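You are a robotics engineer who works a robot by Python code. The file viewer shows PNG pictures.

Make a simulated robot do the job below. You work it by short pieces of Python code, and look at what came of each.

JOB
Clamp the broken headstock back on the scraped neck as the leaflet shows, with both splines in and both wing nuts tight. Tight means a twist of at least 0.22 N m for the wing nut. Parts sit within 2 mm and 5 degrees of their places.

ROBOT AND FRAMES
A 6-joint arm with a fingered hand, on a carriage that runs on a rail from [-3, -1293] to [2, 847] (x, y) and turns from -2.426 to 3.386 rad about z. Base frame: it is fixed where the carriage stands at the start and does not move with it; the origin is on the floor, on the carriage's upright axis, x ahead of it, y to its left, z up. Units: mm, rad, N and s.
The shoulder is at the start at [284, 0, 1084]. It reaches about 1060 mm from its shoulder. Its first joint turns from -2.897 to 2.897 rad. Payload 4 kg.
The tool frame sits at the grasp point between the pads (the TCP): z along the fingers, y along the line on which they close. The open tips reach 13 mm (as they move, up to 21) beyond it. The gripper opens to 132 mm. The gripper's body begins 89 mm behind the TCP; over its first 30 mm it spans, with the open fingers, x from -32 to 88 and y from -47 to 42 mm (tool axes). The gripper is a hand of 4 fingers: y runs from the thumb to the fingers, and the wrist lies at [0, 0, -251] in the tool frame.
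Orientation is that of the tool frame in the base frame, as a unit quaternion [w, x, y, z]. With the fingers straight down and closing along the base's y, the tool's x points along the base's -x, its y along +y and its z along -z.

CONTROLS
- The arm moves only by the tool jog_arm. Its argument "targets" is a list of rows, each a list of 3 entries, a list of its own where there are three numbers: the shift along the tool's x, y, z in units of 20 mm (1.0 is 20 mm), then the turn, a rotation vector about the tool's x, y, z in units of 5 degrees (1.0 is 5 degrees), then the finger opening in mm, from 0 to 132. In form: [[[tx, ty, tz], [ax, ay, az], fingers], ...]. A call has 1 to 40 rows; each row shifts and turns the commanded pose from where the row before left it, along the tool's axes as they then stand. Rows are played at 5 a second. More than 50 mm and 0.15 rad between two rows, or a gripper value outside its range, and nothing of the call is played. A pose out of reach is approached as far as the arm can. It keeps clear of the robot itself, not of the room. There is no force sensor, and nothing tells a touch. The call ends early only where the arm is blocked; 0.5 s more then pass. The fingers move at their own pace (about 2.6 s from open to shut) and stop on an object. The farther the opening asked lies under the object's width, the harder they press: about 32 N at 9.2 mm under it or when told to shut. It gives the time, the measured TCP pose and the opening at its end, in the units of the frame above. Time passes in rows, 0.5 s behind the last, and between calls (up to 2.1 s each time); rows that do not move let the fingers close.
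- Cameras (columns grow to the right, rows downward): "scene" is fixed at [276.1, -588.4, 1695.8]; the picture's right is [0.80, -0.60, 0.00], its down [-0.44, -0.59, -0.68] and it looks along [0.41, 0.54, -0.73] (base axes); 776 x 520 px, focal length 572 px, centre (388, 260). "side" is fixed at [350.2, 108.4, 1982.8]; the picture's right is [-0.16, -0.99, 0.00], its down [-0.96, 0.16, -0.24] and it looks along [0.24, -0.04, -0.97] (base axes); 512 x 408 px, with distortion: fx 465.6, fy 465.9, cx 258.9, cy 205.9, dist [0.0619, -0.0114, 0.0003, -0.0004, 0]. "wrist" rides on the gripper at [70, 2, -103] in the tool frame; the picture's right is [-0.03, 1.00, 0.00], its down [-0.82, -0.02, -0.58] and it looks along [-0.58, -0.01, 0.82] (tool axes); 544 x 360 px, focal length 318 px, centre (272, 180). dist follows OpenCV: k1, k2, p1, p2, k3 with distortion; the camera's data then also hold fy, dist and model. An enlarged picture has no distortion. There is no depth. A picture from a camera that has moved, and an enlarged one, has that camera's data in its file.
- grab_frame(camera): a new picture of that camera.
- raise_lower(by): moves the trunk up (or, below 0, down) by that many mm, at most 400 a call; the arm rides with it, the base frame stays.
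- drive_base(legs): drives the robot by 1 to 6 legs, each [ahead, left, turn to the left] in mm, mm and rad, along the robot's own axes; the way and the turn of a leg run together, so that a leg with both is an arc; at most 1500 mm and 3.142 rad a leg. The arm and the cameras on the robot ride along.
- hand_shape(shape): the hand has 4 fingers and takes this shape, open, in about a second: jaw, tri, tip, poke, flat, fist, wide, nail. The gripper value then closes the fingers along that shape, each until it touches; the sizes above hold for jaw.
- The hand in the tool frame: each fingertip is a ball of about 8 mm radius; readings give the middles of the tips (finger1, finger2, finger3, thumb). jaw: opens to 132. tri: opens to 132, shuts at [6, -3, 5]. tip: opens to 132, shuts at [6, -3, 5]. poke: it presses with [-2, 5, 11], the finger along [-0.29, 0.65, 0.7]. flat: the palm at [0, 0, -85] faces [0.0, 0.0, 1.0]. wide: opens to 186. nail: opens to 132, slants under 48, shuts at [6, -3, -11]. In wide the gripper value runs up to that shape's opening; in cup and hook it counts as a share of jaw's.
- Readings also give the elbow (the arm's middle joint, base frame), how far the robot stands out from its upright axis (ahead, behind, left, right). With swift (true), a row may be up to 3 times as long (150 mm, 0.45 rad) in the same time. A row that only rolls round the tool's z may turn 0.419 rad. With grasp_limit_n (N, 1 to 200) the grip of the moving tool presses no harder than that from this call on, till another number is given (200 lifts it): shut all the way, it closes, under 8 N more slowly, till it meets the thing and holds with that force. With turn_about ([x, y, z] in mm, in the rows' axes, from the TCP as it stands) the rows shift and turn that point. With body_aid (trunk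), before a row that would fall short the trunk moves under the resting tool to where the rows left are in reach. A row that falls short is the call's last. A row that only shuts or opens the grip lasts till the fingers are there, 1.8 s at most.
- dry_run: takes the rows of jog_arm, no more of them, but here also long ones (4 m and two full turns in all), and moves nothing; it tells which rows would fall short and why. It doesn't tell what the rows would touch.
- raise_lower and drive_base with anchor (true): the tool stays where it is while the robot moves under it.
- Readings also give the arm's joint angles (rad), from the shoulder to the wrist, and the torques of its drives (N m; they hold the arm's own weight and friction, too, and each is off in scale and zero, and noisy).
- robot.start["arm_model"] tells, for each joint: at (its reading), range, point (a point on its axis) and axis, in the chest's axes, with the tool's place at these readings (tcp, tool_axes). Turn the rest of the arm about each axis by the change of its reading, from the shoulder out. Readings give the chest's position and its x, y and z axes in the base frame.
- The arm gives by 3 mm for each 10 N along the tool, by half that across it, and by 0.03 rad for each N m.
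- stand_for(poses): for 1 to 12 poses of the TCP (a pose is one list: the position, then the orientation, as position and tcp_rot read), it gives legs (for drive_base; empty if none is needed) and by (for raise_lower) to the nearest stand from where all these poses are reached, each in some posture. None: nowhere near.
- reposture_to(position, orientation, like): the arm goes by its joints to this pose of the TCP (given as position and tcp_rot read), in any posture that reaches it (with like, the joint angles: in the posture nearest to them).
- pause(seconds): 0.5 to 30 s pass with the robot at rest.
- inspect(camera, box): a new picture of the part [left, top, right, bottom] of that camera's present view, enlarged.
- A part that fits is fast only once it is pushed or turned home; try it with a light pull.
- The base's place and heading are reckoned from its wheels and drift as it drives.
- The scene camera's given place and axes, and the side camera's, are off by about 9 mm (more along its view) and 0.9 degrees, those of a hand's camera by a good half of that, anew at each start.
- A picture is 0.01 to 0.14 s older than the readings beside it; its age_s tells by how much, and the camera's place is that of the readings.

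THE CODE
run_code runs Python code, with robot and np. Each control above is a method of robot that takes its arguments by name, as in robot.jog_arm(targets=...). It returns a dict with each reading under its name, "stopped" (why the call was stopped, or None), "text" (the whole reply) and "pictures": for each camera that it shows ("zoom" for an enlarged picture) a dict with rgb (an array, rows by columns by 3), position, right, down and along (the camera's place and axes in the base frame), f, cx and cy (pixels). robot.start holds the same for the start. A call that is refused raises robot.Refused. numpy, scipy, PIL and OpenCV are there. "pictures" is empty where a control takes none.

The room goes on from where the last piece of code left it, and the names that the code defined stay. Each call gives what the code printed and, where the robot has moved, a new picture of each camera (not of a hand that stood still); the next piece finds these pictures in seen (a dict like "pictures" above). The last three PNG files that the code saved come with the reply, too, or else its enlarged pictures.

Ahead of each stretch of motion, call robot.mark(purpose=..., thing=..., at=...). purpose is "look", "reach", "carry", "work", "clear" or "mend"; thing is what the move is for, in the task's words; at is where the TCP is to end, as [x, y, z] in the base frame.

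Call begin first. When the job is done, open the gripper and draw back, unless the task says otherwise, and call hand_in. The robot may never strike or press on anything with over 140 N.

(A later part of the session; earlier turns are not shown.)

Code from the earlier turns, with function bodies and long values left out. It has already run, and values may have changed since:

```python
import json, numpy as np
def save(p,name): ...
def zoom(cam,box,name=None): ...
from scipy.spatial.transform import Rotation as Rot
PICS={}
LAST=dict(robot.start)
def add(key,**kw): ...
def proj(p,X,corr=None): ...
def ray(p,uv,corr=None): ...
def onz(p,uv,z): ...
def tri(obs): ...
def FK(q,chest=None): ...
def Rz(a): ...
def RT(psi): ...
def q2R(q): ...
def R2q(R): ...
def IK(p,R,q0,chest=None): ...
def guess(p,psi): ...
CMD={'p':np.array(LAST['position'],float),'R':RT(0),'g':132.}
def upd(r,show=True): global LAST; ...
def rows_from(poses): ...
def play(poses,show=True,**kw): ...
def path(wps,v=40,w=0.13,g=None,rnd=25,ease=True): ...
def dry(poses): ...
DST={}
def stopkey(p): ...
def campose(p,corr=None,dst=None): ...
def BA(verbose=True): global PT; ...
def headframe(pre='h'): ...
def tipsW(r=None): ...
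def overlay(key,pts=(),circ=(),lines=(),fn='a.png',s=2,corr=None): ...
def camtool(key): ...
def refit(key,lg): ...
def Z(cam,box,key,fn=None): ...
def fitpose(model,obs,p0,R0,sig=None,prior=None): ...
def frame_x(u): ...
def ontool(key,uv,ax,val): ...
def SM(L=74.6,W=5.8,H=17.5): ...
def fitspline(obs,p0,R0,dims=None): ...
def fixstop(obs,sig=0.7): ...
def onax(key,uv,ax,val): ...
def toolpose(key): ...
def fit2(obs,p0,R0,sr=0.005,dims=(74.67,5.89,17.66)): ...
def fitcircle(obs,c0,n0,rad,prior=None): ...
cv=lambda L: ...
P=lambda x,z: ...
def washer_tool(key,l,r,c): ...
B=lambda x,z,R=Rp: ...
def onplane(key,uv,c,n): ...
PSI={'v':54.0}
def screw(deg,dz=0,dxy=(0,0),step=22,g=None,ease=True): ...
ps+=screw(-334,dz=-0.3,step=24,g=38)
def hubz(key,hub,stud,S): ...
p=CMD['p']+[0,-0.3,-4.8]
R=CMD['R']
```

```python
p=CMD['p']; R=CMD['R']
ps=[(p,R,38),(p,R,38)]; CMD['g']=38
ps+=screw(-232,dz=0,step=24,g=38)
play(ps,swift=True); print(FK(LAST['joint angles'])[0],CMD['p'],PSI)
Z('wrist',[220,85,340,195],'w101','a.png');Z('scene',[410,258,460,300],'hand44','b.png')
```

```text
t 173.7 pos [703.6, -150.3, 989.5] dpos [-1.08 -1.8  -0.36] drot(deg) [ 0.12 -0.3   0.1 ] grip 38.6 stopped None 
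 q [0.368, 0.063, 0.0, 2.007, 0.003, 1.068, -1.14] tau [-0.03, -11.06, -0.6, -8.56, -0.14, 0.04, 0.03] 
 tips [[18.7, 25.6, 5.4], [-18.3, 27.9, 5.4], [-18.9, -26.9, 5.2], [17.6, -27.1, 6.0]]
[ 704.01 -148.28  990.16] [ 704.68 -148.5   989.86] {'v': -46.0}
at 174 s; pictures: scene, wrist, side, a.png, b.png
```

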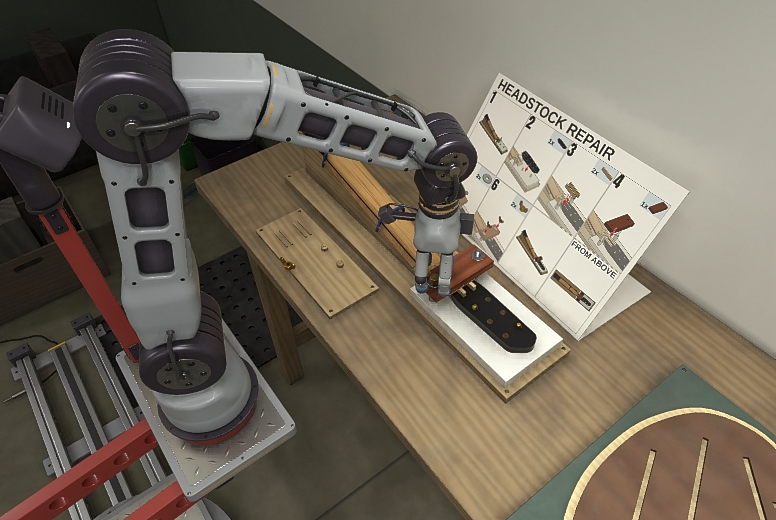

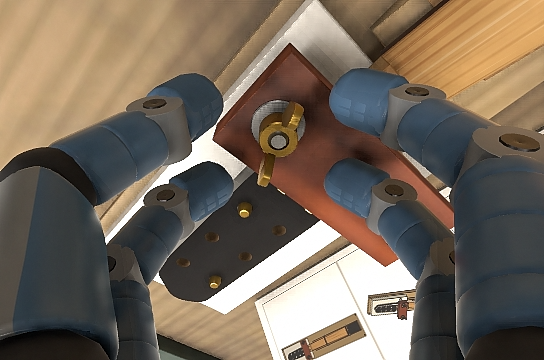

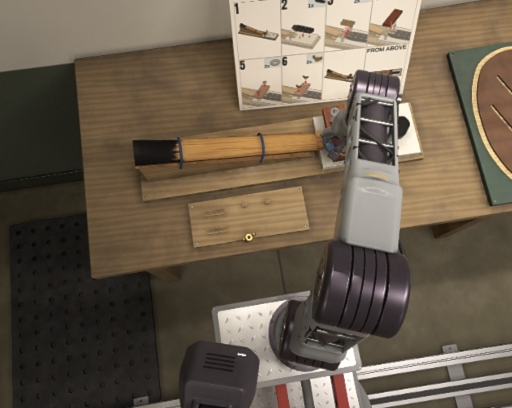

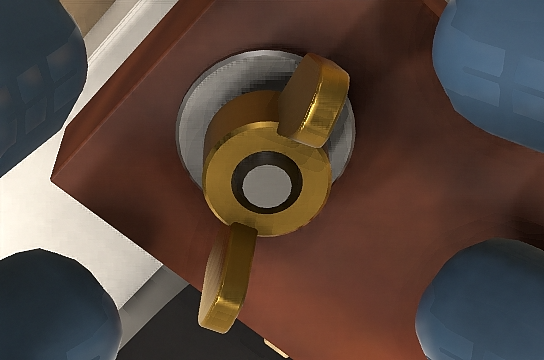

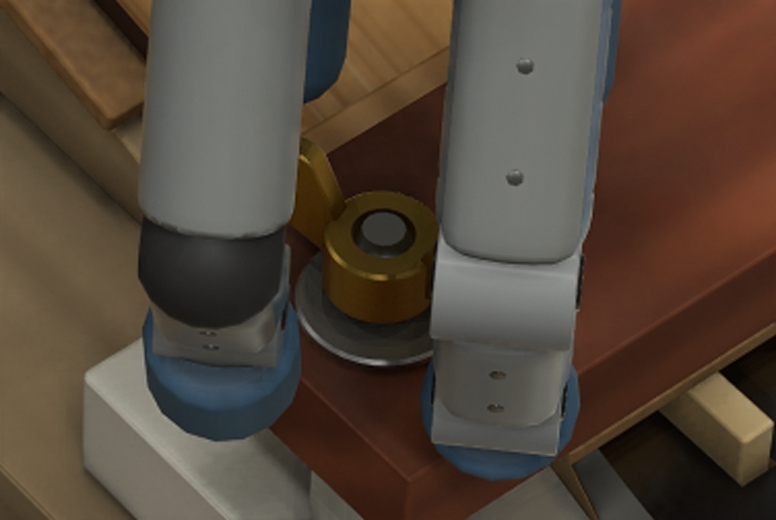

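```python
def grip(g,n=2,dz=0):
    p=CMD['p']+[0,0,dz]; return [(p,CMD['R'],g)]*n
def run(ps,show=False,**kw):
    r=play(ps,show=show,swift=True,**kw); return r
run(grip(0),grasp_limit_n=10); print(LAST['fingertips'])
run(screw(234,dz=-0.8),show=True)
Z('wrist',[230,85,330,185],'w102','a.png')
ps=grip(38); CMD['g']=38; ps+=screw(-338,step=24,g=38); run(ps,show=True)
Z('wrist',[220,85,340,195],'w103','b.png');Z('scene',[410,258,460,300],'hand45','c.png')
```

```text
[[17.1, 12.2, 4.0], [-17.9, 0.7, 2.4], [-18.0, -13.4, 3.8], [19.2, -1.6, 3.6]]
t 179.3 pos [703.8, -149.2, 988.3] dpos [-0.88 -0.7  -0.76] drot(deg) [ 0.24 -0.1  -0.07] grip 3.9 stopped None 
 q [0.368, 0.065, 0.0, 2.009, 0.002, 1.068, 2.946] tau [0.28, -12.3, -0.09, -10.02, -0.12, -0.24, 0.05] 
 tips [[18.3, 10.8, 3.8], [-17.9, 2.5, 3.6], [-18.0, -13.4, 3.8], [19.3, -2.5, 3.4]]
t 185.3 pos [703.3, -149.2, 988.8] dpos [-1.38 -0.7  -0.26] drot(deg) [-0.16  0.04  0.15] grip 39.0 stopped None 
 q [0.368, 0.065, 0.0, 2.009, -0.002, 1.068, -2.951] tau [0.12, -11.7, -0.13, -8.48, -0.09, -0.14, 0.15] 
 tips [[18.0, 27.0, 4.8], [-17.6, 27.8, 5.2], [-17.6, -26.1, 5.3], [19.2, -26.9, 4.6]]
at 185 s; pictures: scene, wrist, side, a.png, b.png, c.png
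```

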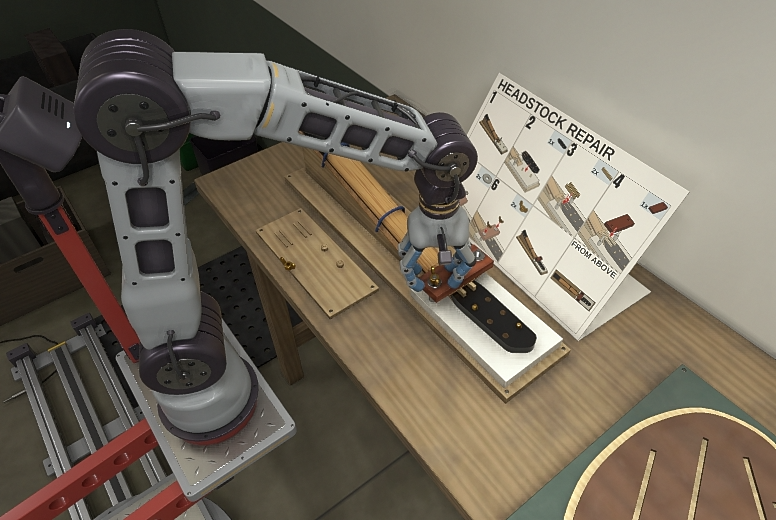

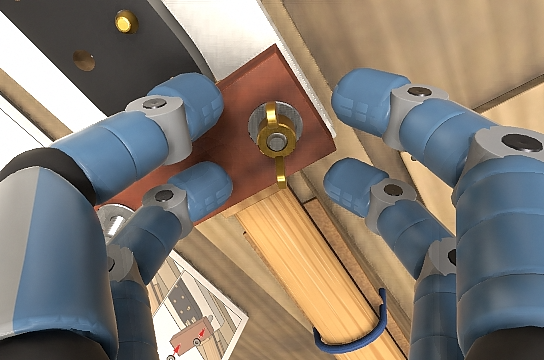

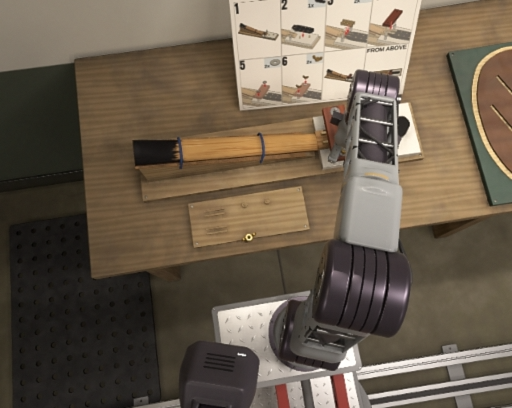

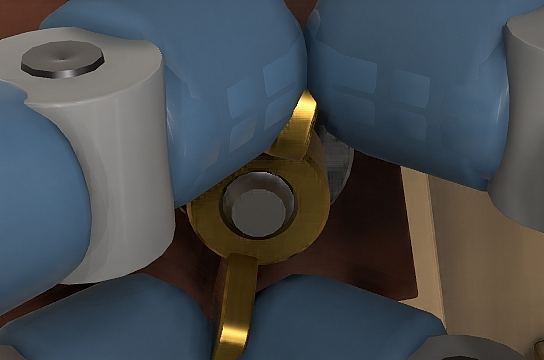

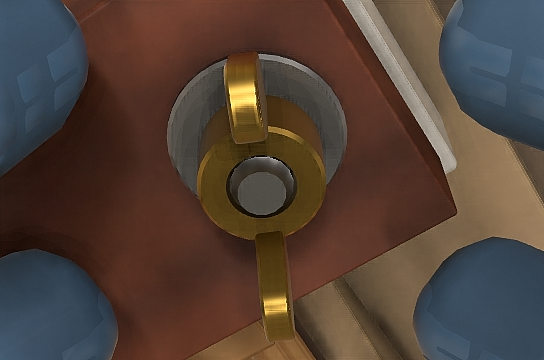

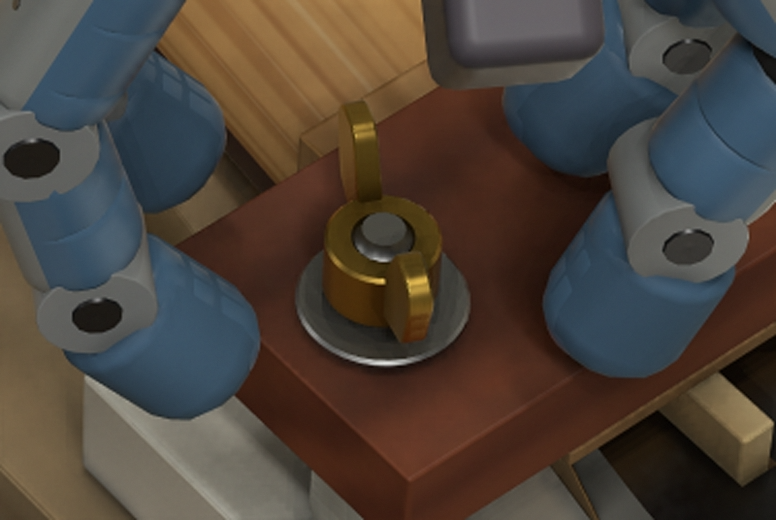

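```python
run(grip(0),grasp_limit_n=10); print(LAST['fingertips'])
run(screw(338,dz=-1.15),show=True)
Z('wrist',[230,85,330,185],'w104','a.png')
```

```text
[[18.0, 5.2, 3.9], [-17.8, 8.4, 4.8], [-18.3, -7.5, 4.4], [18.3, -10.8, 3.5]]
t 191.3 pos [704.8, -150.5, 986.6] dpos [ 0.12 -2.   -1.31] drot(deg) [ 0.06 -0.25  0.02] grip 4.0 stopped None 
 q [0.372, 0.066, 0.0, 2.011, 0.003, 1.063, 2.941] tau [0.22, -11.55, -0.37, -9.17, 0.01, -0.21, 0.12] 
 tips [[18.0, 5.2, 3.9], [-17.8, 8.4, 4.8], [-17.9, -4.8, 5.1], [19.6, -9.9, 4.7]]
at 191 s; pictures: scene, wrist, side, a.png
```

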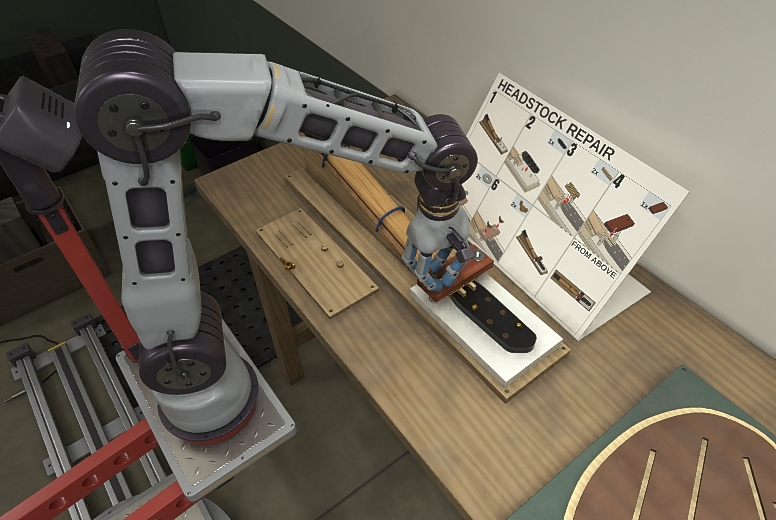

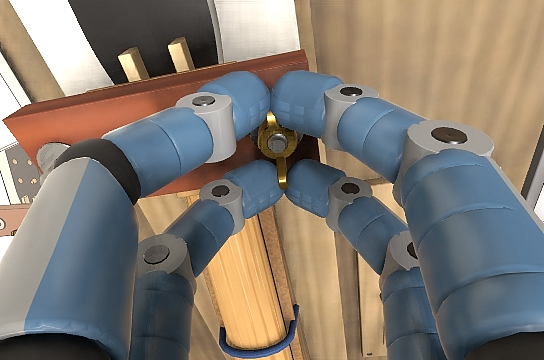

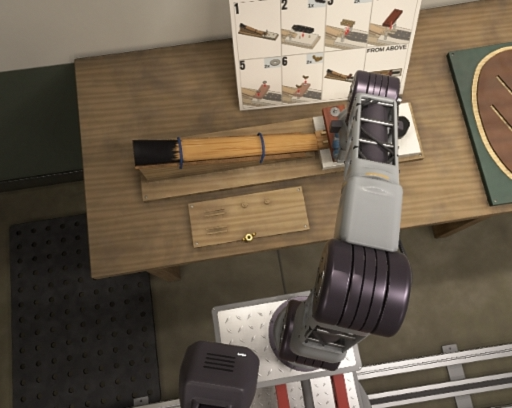

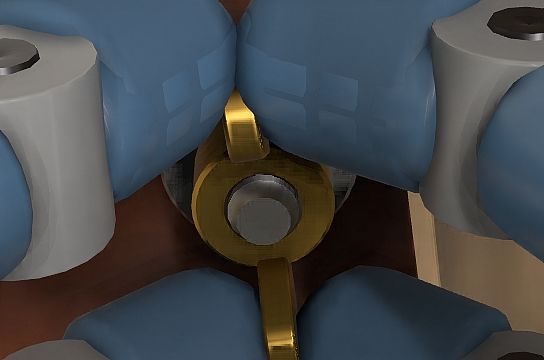

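```python
ps=grip(38); CMD['g']=38; ps+=screw(-198,step=24,g=38); run(ps,show=True)
Z('wrist',[220,85,340,195],'w105','a.png');Z('scene',[410,258,460,300],'hand46','b.png')
```

```text
t 195.4 pos [705.0, -150.3, 986.6] dpos [ 0.32 -1.8  -1.31] drot(deg) [-0.15 -0.17  0.28] grip 37.5 stopped None 
 q [0.367, 0.066, 0.0, 2.011, -0.003, 1.061, -0.511] tau [0.11, -11.06, -0.17, -8.18, -0.01, -0.05, 0.11] 
 tips [[17.8, 27.5, 5.6], [-18.4, 26.6, 5.3], [-17.6, -27.3, 5.2], [19.2, -27.4, 4.9]]
at 195 s; pictures: scene, wrist, side, a.png, b.png
```

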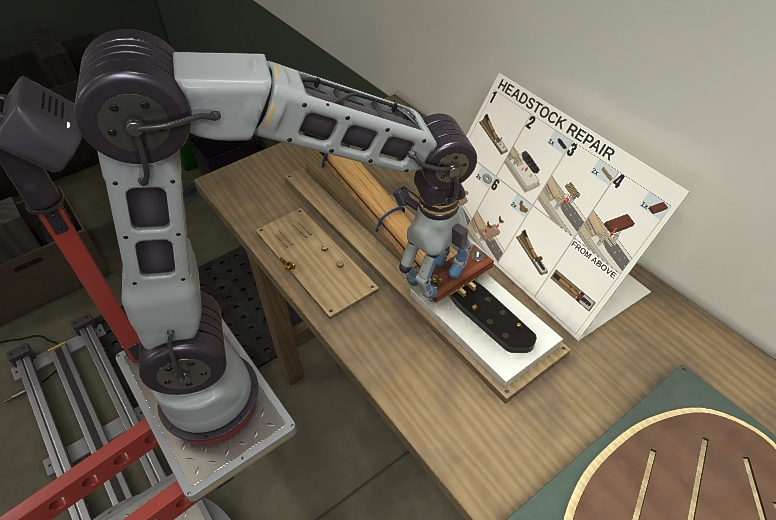

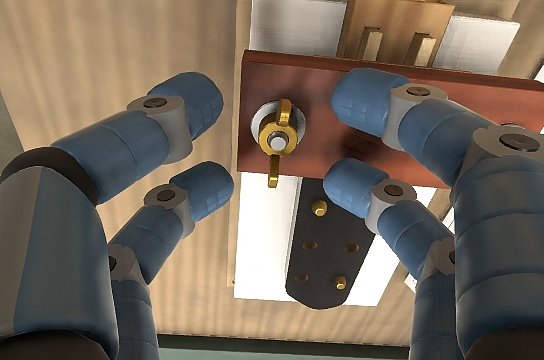

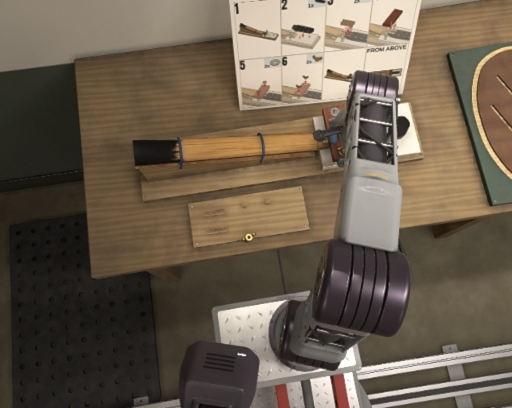

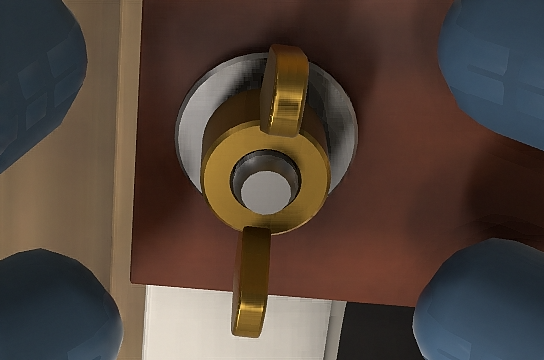

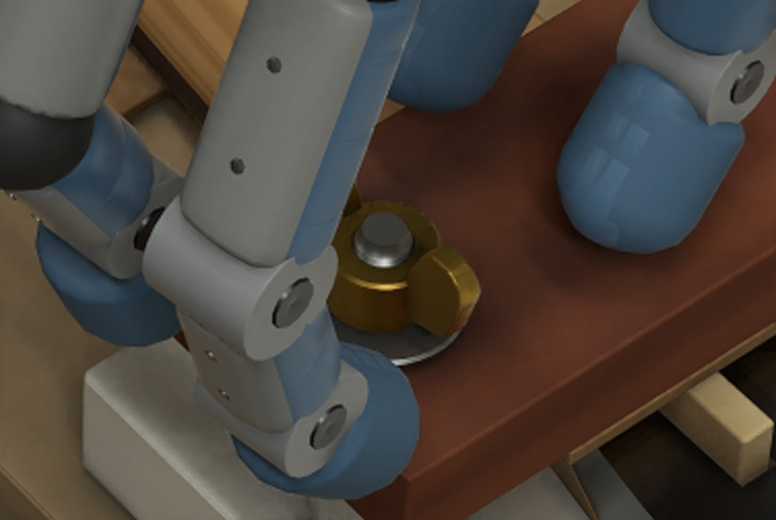

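```python
def tq(): 
    R=q2R(LAST['tcp_rot']); e=np.degrees(Rot.from_matrix(R@CMD['R'].T).as_rotvec())[2]
    print('psi',round(PSI['v'],1),'tau7',LAST['joint torques'][6],'lag',round(e,2),'tips y',[t[1] for t in LAST['fingertips']],'tau',LAST['joint torques'],LAST['stopped']); return LAST['joint torques'][6]
run(grip(0),grasp_limit_n=24); tq()
for d in (120,40,38):
    run(screw(d,dz=-1.25*d/360,ease=d>60,step=20))
    if tq()>0.3: break
Z('wrist',[230,85,330,185],'w106','a.png')
```

```text
psi -82.0 tau7 0.01 lag 0.03 tips y [9.2, 4.8, -8.4, -4.4] tau [-0.87, -12.94, -0.38, -10.1, 0.4, -0.15, 0.01] None
psi -202.0 tau7 0.17 lag -0.01 tips y [8.2, 4.8, -8.4, -4.6] tau [0.53, -12.77, 0.11, -11.14, -0.3, -0.93, 0.17] None
psi -242.0 tau7 0.13 lag -0.16 tips y [9.2, 4.8, -8.4, -4.6] tau [1.32, -12.51, -0.54, -9.72, -0.93, 0.17, 0.13] None
psi -280.0 tau7 0.15 lag 0.18 tips y [9.2, 4.8, -8.4, -4.8] tau [1.16, -12.57, -0.16, -10.22, -0.9, -0.16, 0.15] None
at 201 s; pictures: scene, wrist, side, a.png
```

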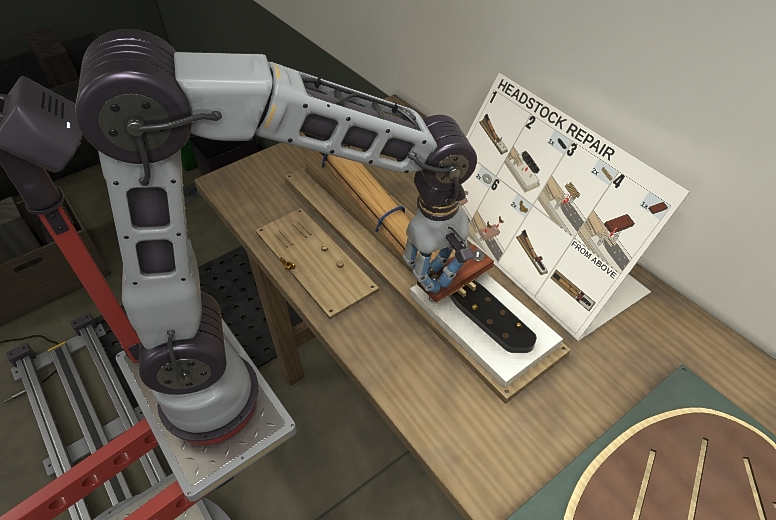

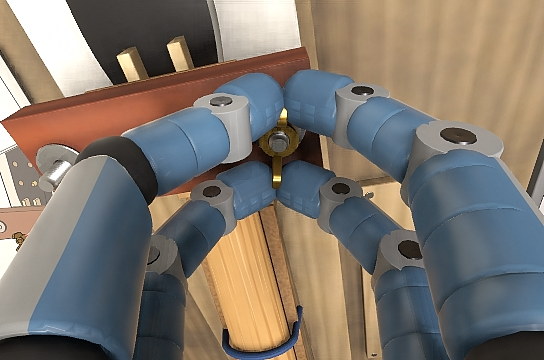

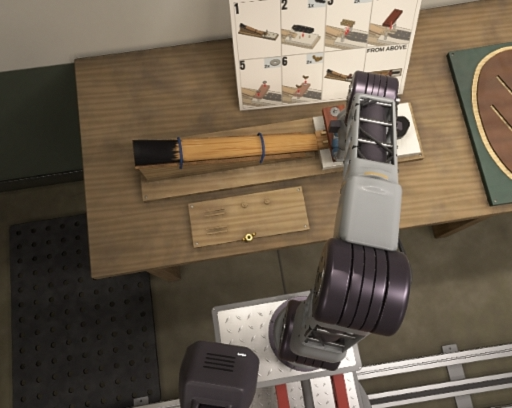

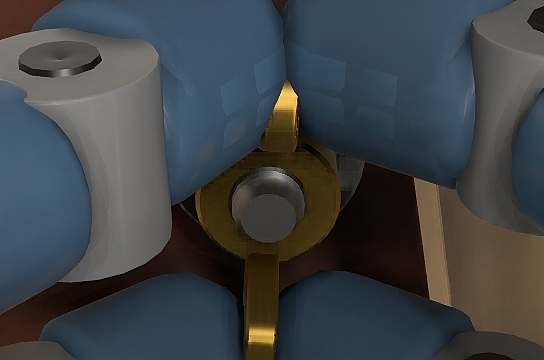

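```python
ps=grip(38); CMD['g']=38; ps+=screw(-178,step=24,g=38); run(ps); tq()
Z('wrist',[220,85,340,195],'w107','b.png');Z('scene',[410,258,460,300],'hand47','c.png')
run(grip(0,dz=-0.4),grasp_limit_n=28); tq()
for d in (30,20,20,20,20,20,20,20):
    run(screw(d,dz=-1.25*d/360,ease=False,step=15))
    if tq()>0.3: break
Z('wrist',[230,85,330,185],'w108','a.png')
```

```text
psi -102.0 tau7 0.06 lag 0.55 tips y [28.2, 27.6, -26.3, -27.5] tau [0.27, -10.98, -0.16, -8.91, -0.12, -0.07, 0.06] None
psi -102.0 tau7 0.02 lag 0.14 tips y [6.9, 4.0, -9.2, -6.3] tau [-0.24, -11.88, -0.34, -9.83, 0.39, -0.21, 0.02] None
psi -132.0 tau7 0.08 lag 0.16 tips y [6.9, 4.0, -6.9, -5.9] tau [-0.85, -13.09, -0.19, -10.49, 0.46, -0.45, 0.08] None
psi -152.0 tau7 0.11 lag 0.02 tips y [6.9, 4.0, -7.8, -6.2] tau [-0.36, -12.14, -0.13, -10.19, 0.07, -0.28, 0.11] None
psi -172.0 tau7 -0.08 lag 0.15 tips y [6.9, 6.6, -7.4, -6.2] tau [0.43, -12.04, -0.67, -10.5, 0.0, -0.14, -0.08] None
psi -192.0 tau7 0.2 lag 0.07 tips y [6.9, 4.9, -7.4, -6.8] tau [0.07, -13.83, -0.56, -12.32, -0.32, -1.1, 0.2] None
psi -212.0 tau7 0.16 lag 0.09 tips y [6.9, 4.9, -7.4, -6.8] tau [0.04, -12.9, -0.3, -11.92, -0.41, -1.1, 0.16] None
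psi -232.0 tau7 0.18 lag 0.05 tips y [6.9, 4.9, -7.4, -6.8] tau [0.55, -13.01, -0.42, -12.53, -0.48, -0.87, 0.18] None
psi -252.0 tau7 0.14 lag 0.07 tips y [6.9, 4.9, -7.4, -6.8] tau [1.86, -13.96, -0.46, -11.83, -1.16, -0.5, 0.14] None
psi -272.0 tau7 0.14 lag 0.06 tips y [6.9, 4.9, -7.4, -6.8] tau [1.89, -12.82, -0.67, -11.64, -1.26, -0.59, 0.14] None
at 215 s; pictures: scene, wrist, side, b.png, c.png, a.png
```

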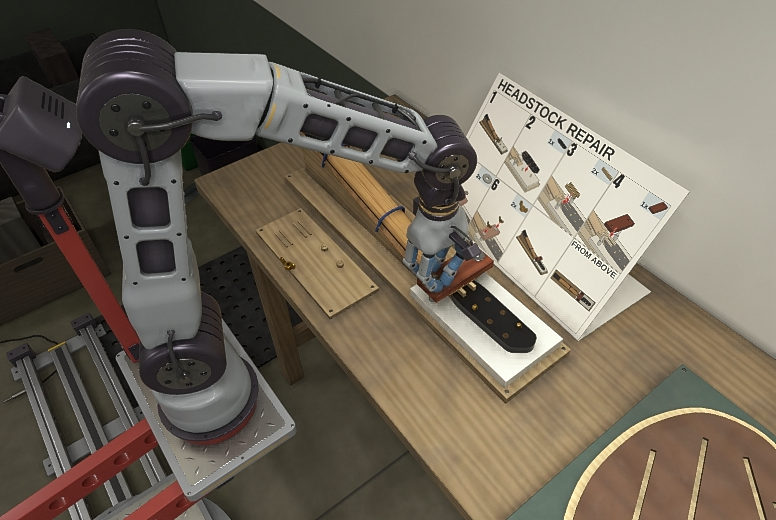

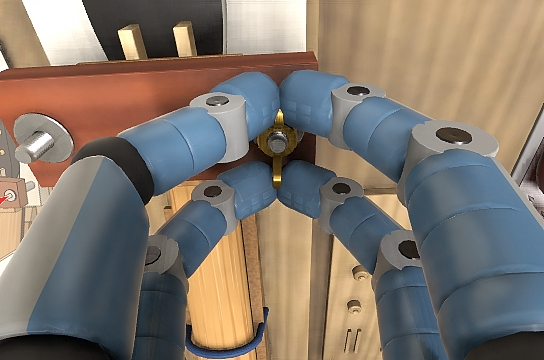

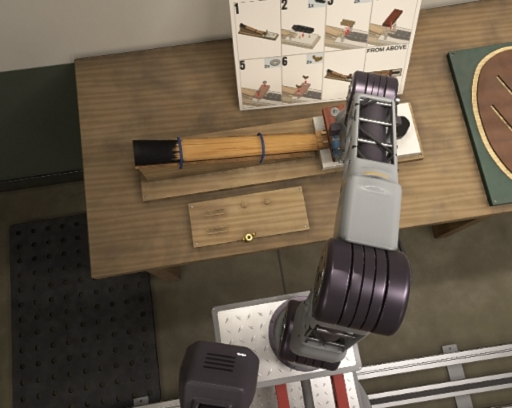

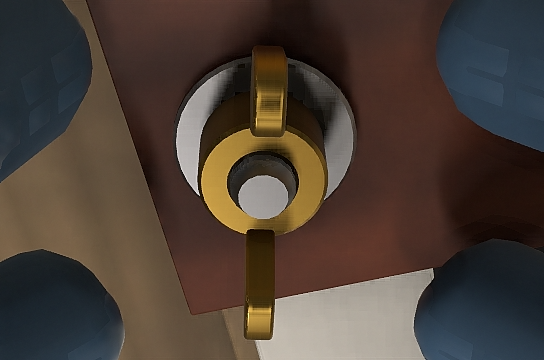

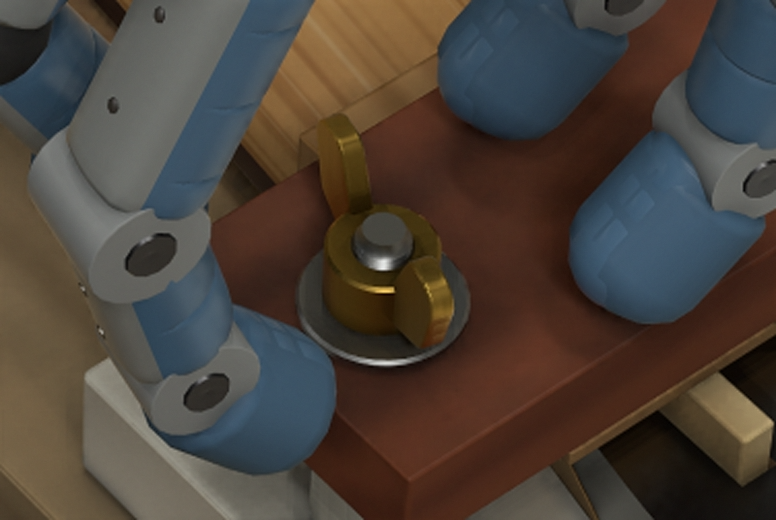

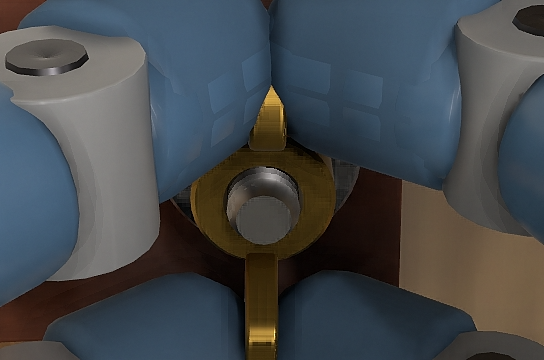

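```python
ps=grip(38); CMD['g']=38; ps+=screw(-180,step=24,g=38); run(ps); tq(); print(FK(LAST['joint angles'])[0],CMD['p'])
Z('wrist',[220,85,340,195],'w109','a.png');Z('scene',[410,258,460,300],'hand48','b.png');Z('scene',[405,235,515,320],'top2','c.png')
```

```text
psi -92.0 tau7 0.1 lag 0.06 tips y [26.8, 26.5, -27.0, -27.6] tau [0.18, -11.24, -0.34, -8.61, 0.0, -0.17, 0.1] None
[ 703.79 -149.81  985.64] [ 704.68 -148.5   986.23]
at 220 s; pictures: scene, wrist, side, a.png, b.png, c.png
```

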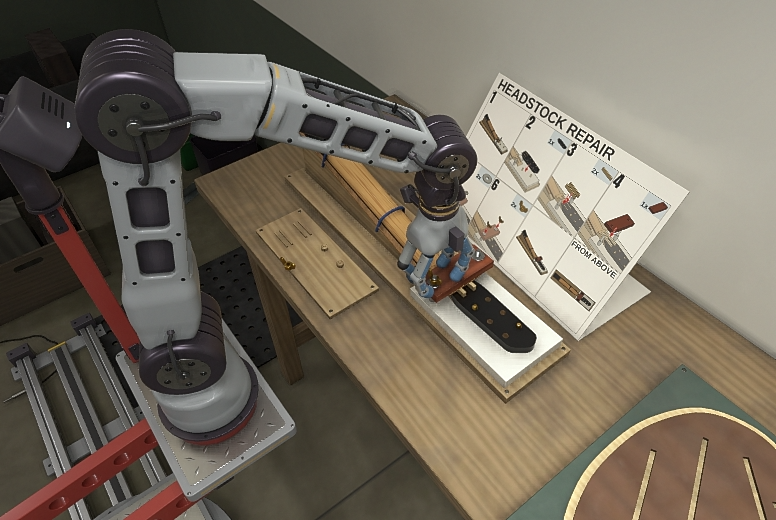

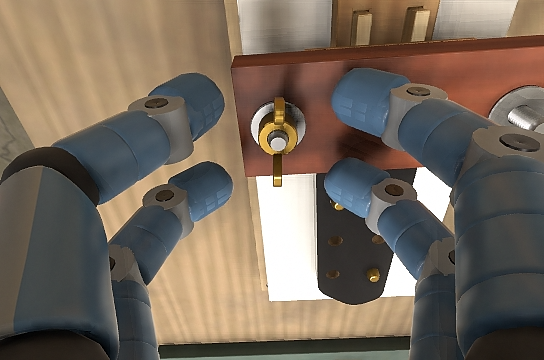

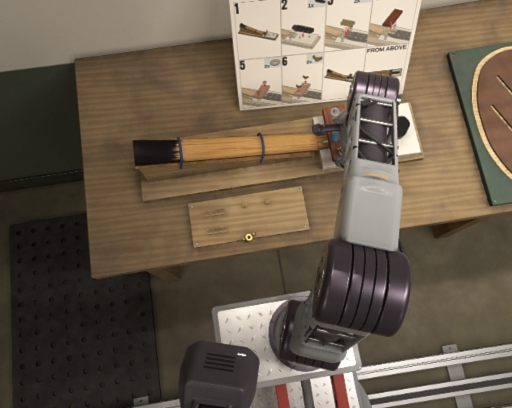

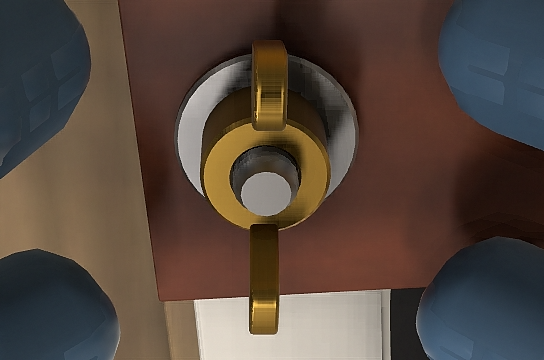

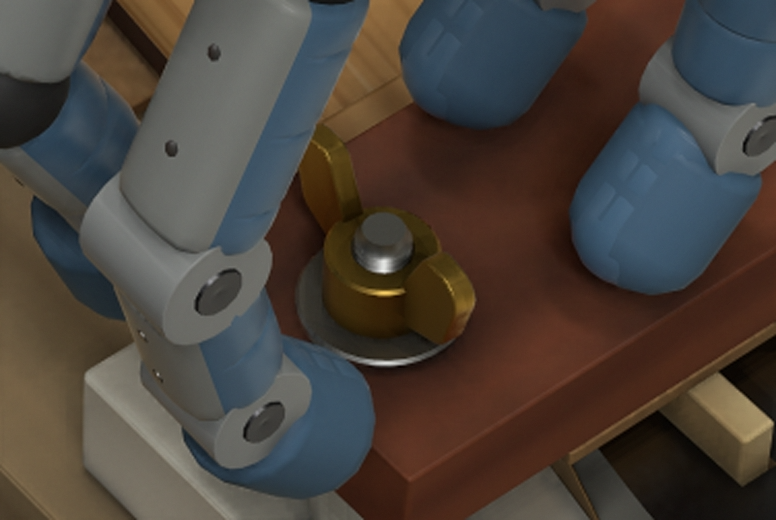

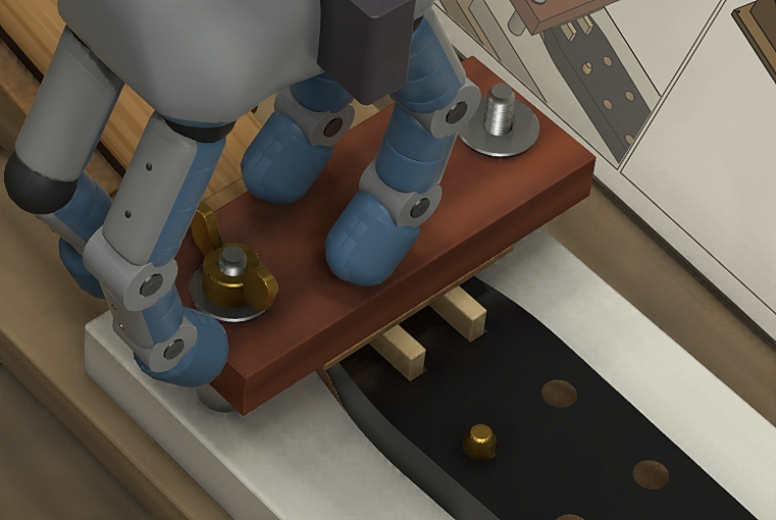

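```python
S=PT['stN']; s_=onz('w109',(266,194),S[2]); DST[PICS['w109']['_k']]=np.r_[S-s_,0,0,0]; print('stop shift',S-s_)
print('caul corner',tri([('hand48',(411.5,481.5)),('w109',(158.5,301.5))]))
print('hub top',hubz('w109',(265.5,179),(266,194),S),hubz('hand48',(382,249),(384,228.5),S))
def ring(c,r): t=np.linspace(0,2*np.pi,60); return [c+r*np.array([np.cos(a),np.sin(a),0]) for a in t]
zt=977.3
overlay('w109',lines=[ring(np.array([S[0],S[1],zt]),7.8),ring(np.array([S[0],S[1],zt]),4.36),ring(np.array([S[0],S[1],zt-10]),7.8),ring(np.array([S[0],S[1],966.9]),11.65)],fn='a.png')
overlay('hand48',lines=[ring(np.array([S[0],S[1],zt]),7.8),ring(np.array([S[0],S[1],zt-10]),7.8),ring(np.array([S[0],S[1],966.9]),11.65)],fn='b.png',s=1)
```

```text
stop shift [ 0.01 -0.24  0.  ]
caul corner [ 687.49 -174.69  965.09]
hub top (np.float64(977.7986768631665), array([ 703.95, -148.7 ,  981.46])) (np.float64(977.1975493940661), array([ 704.01, -148.6 ,  981.46]))
at 220 s; pictures: a.png, b.png
```

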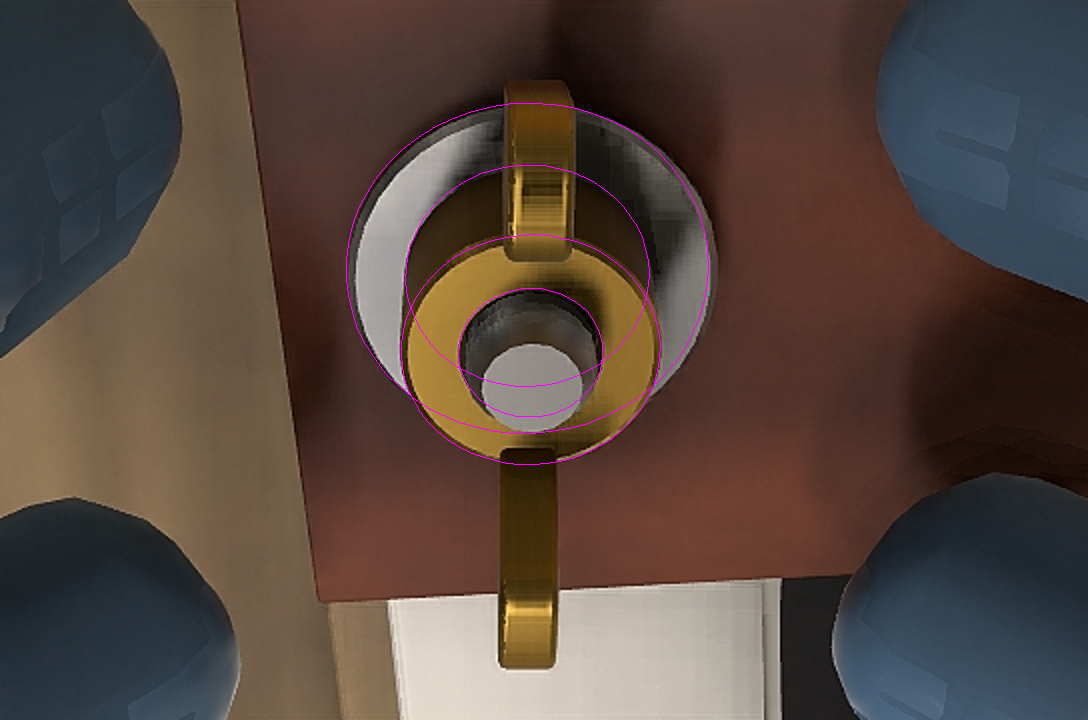

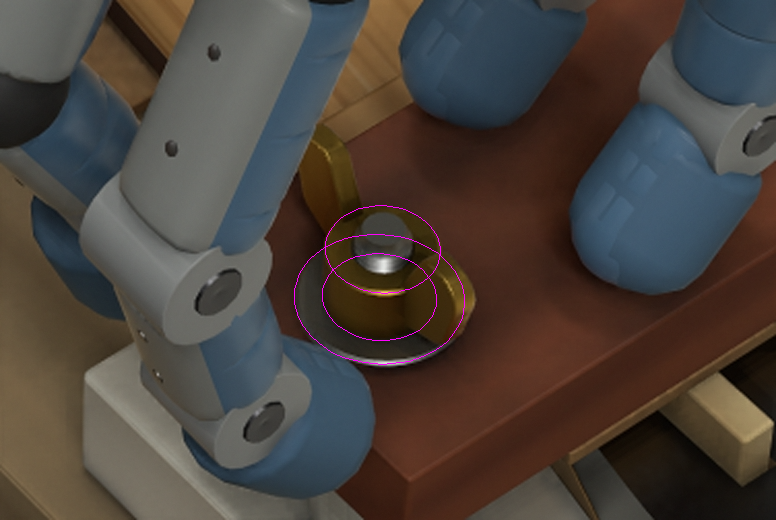

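```python
run(grip(0,dz=0.3),grasp_limit_n=24); tq()
for d in (40,30,30,30,30,26):
    run(screw(d,dz=-1.25*d/360,ease=False,step=15))
    if tq()>0.3: break
Z('wrist',[230,85,330,185],'w110','a.png')
```

```text
psi -92.0 tau7 0.12 lag 0.06 tips y [7.2, 5.0, -6.9, -5.5] tau [-0.47, -12.27, -0.37, -8.83, 0.62, 0.52, 0.12] None
psi -132.0 tau7 0.08 lag 0.31 tips y [8.3, 5.0, -6.9, -5.5] tau [-2.39, -12.41, -0.57, -10.86, 1.27, -0.18, 0.08] None
psi -162.0 tau7 0.12 lag 0.17 tips y [8.3, 5.0, -6.9, -5.5] tau [-2.58, -13.38, -0.34, -11.34, 1.19, -1.12, 0.12] None
psi -192.0 tau7 0.07 lag 0.29 tips y [8.3, 5.0, -7.5, -5.5] tau [-1.18, -12.43, -0.74, -10.57, 0.39, -1.06, 0.07] None
psi -222.0 tau7 0.11 lag 0.42 tips y [6.7, 5.0, -7.5, -5.5] tau [0.65, -11.82, -0.01, -11.99, -0.67, -1.27, 0.11] None
psi -252.0 tau7 0.15 lag 0.3 tips y [6.7, 5.0, -7.5, -5.5] tau [2.7, -12.06, -0.31, -11.25, -1.42, -0.92, 0.15] None
psi -278.0 tau7 0.12 lag 0.62 tips y [6.7, 5.0, -7.5, -5.6] tau [3.19, -13.07, -0.51, -10.78, -1.67, -0.13, 0.12] None
at 227 s; pictures: scene, wrist, side, a.png
```

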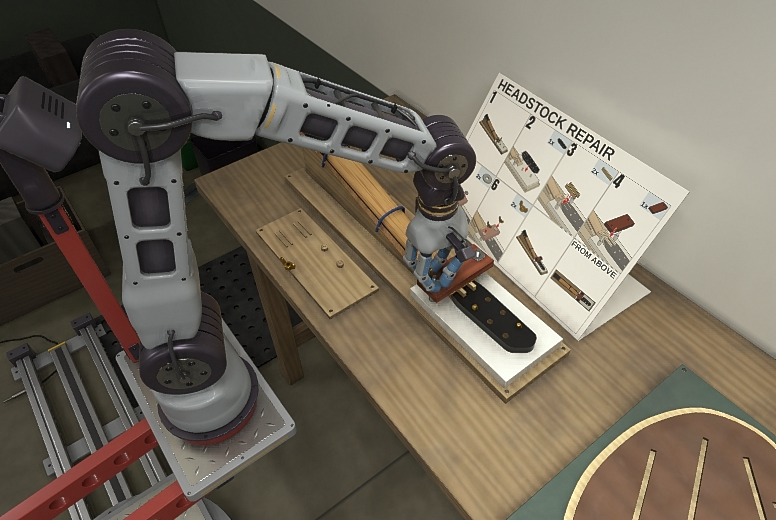

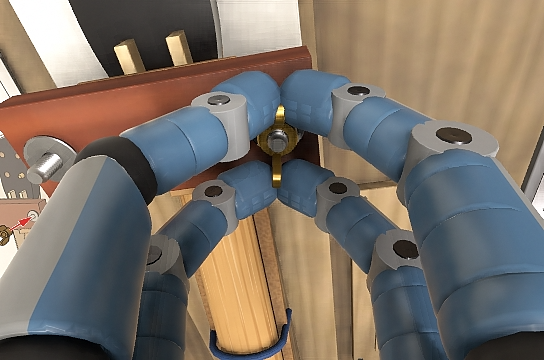

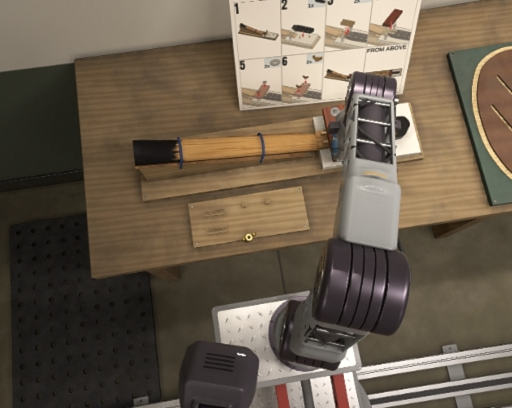

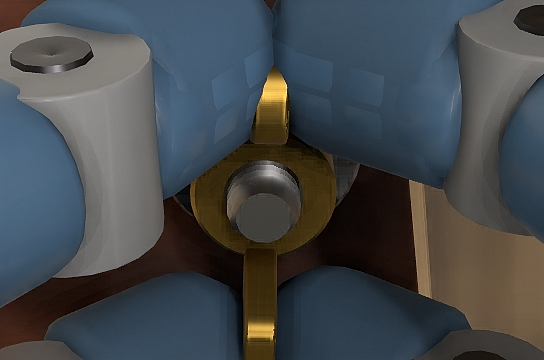

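```python
ps=grip(38); CMD['g']=38; ps+=screw(-180,step=24,g=38); run(ps); tq(); print(FK(LAST['joint angles'])[0],CMD['p'])
Z('wrist',[220,85,340,195],'w111','a.png');Z('scene',[410,258,460,300],'hand49','b.png');Z('scene',[405,235,515,320],'top3','c.png')
```

```text
psi -98.0 tau7 0.11 lag 0.3 tips y [27.7, 26.8, -26.9, -27.7] tau [-0.07, -11.04, -0.46, -8.53, -0.01, -0.04, 0.11] None
[ 704.44 -149.18  984.66] [ 704.68 -148.5   985.89]
at 231 s; pictures: scene, wrist, side, a.png, b.png, c.png
```

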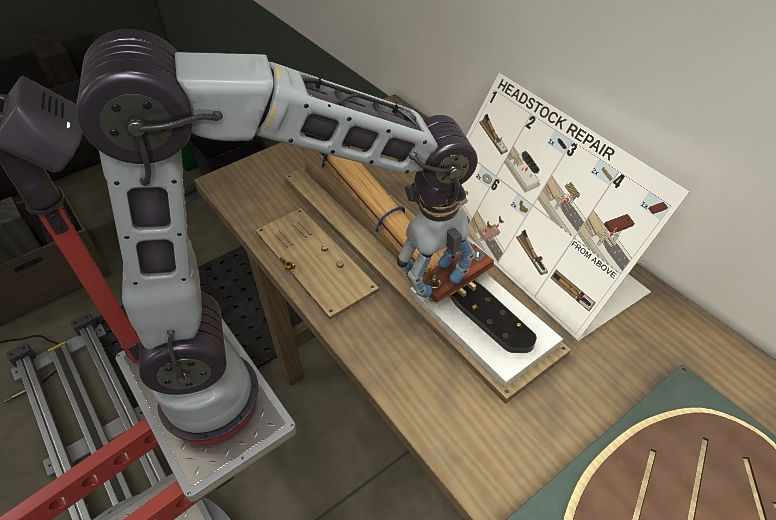

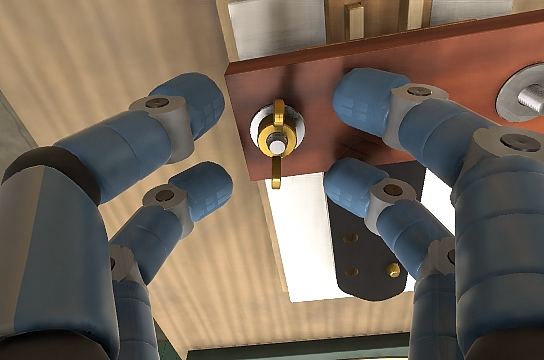

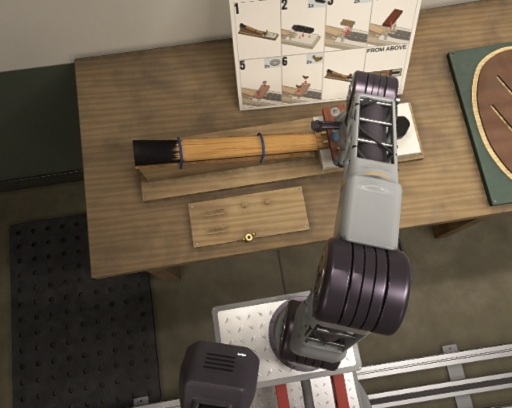

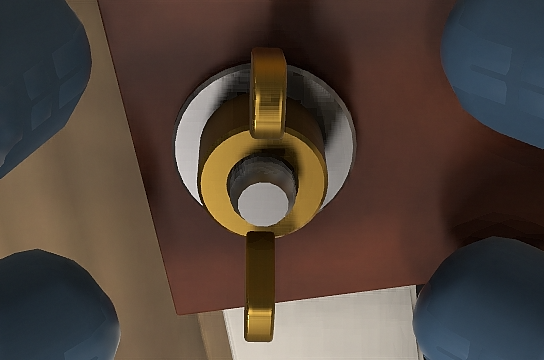

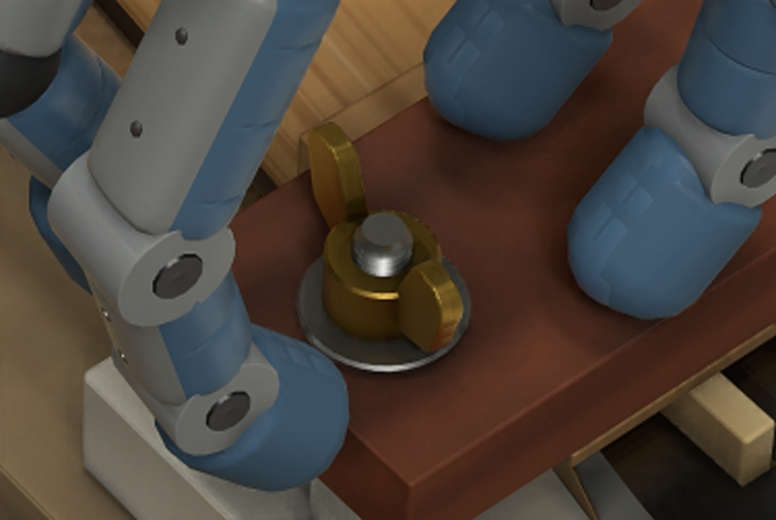

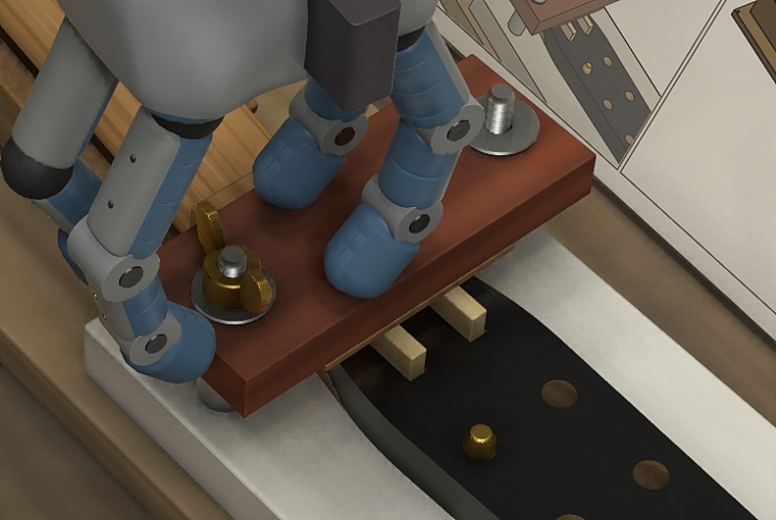

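```python
p=CMD['p']; R=CMD['R']
robot.mark(purpose='clear',thing='wing nut',at=[p[0],p[1],1016])
play([(p+[0,0,10],R,38),(p+[-1,2,28],R,38)],show=False)
C1=np.array([552.1,98.4,900.3]); Rn=RT(-72)
robot.mark(purpose='reach',thing='wing nut',at=[C1[0],C1[1],910])
ps=path([([660,-90,1024],RT(-90)),([575,70,990],RT(-75)),([C1[0]+1,C1[1],962],Rn),([C1[0]+1,C1[1],942],Rn)],v=38,rnd=14,g=22)
print(len(ps)); dry(ps); play(ps,grasp_limit_n=12); print(FK(LAST['joint angles'])[0],CMD['p'])
Z('wrist',[200,60,360,200],'w112','a.png');Z('scene',[405,235,515,320],'top4','b.png')
```

```text
10
every row is in reach
fingertips at the last pose, as now bent (base frame): [[572.0, 122.0, 937.0], [584.0, 88.0, 936.0], [532.0, 71.0, 937.0], [521.0, 106.0, 936.0]]
t 234.4 pos [552.8, 97.0, 939.8] dpos [-0.3 -1.4 -2.2] drot(deg) [ 0.09 -0.07  0.07] grip 20.8 stopped None 
 q [-0.386, -0.257, 0.0, 2.47, 0.0, 0.927, 0.07] tau [0.24, -2.68, -0.26, -8.28, -0.07, 0.01, 0.09] 
 tips [[17.8, 19.6, 5.7], [-18.0, 17.7, 4.6], [-18.5, -19.6, 4.8], [19.9, -18.6, 5.4]]
[552.36  97.58 941.45] [553.1  98.4 942. ]
at 234 s; pictures: scene, wrist, side, a.png, b.png
```

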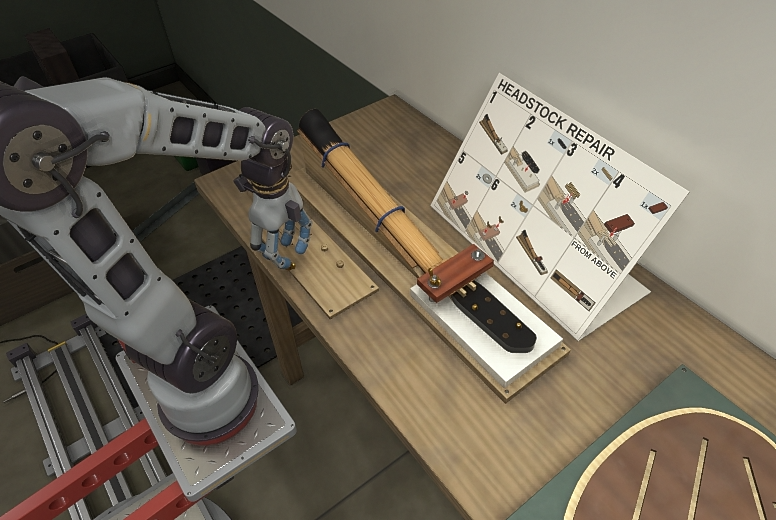

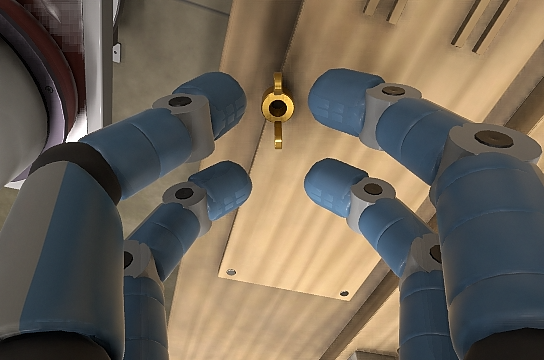

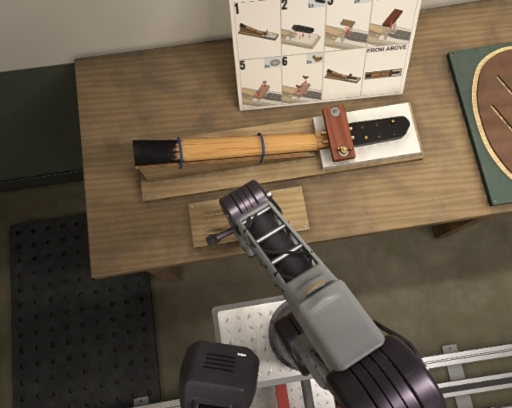

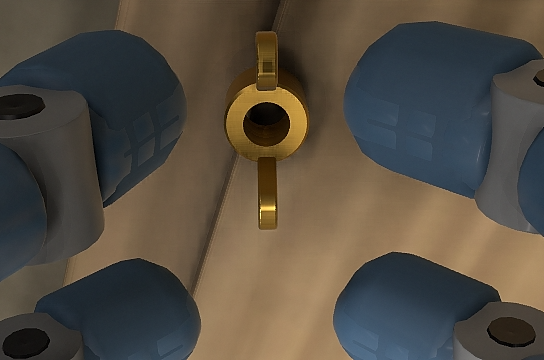

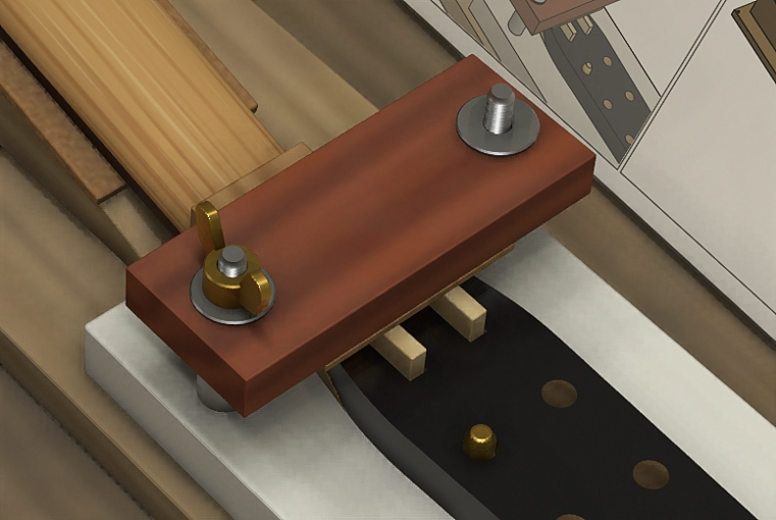

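```python
h=ontool('w112',(266.5,124),2,941.45-900.3); print(h)
R=CMD['R']; p=CMD['p']; t=R@np.array([h[0]*0.5-0.5,h[1]*0.3,h[2]-9.3])
play([(p+t*a,R,14) for a in (0.3,0.62,0.87,1)]); print(FK(LAST['joint angles'])[0],CMD['p'])
Z('wrist',[200,60,360,240],'w113','a.png')
```

```text
[ 0.39  0.56 41.15]
t 235.6 pos [552.6, 96.9, 910.3] dpos [-0.75 -1.26  0.15] drot(deg) [ 0.09 -0.07  0.07] grip 14.0 stopped None 
 q [-0.386, -0.202, 0.0, 2.524, 0.0, 0.819, 0.07] tau [0.04, -4.09, -0.61, -7.51, -0.07, -0.11, 0.07] 
 tips [[17.9, 14.5, 5.1], [-18.3, 15.0, 4.7], [-17.7, -13.4, 5.4], [18.8, -15.1, 5.1]]
[552.37  97.59 910.4 ] [553.35  98.16 910.15]
at 236 s; pictures: scene, wrist, side, a.png
```

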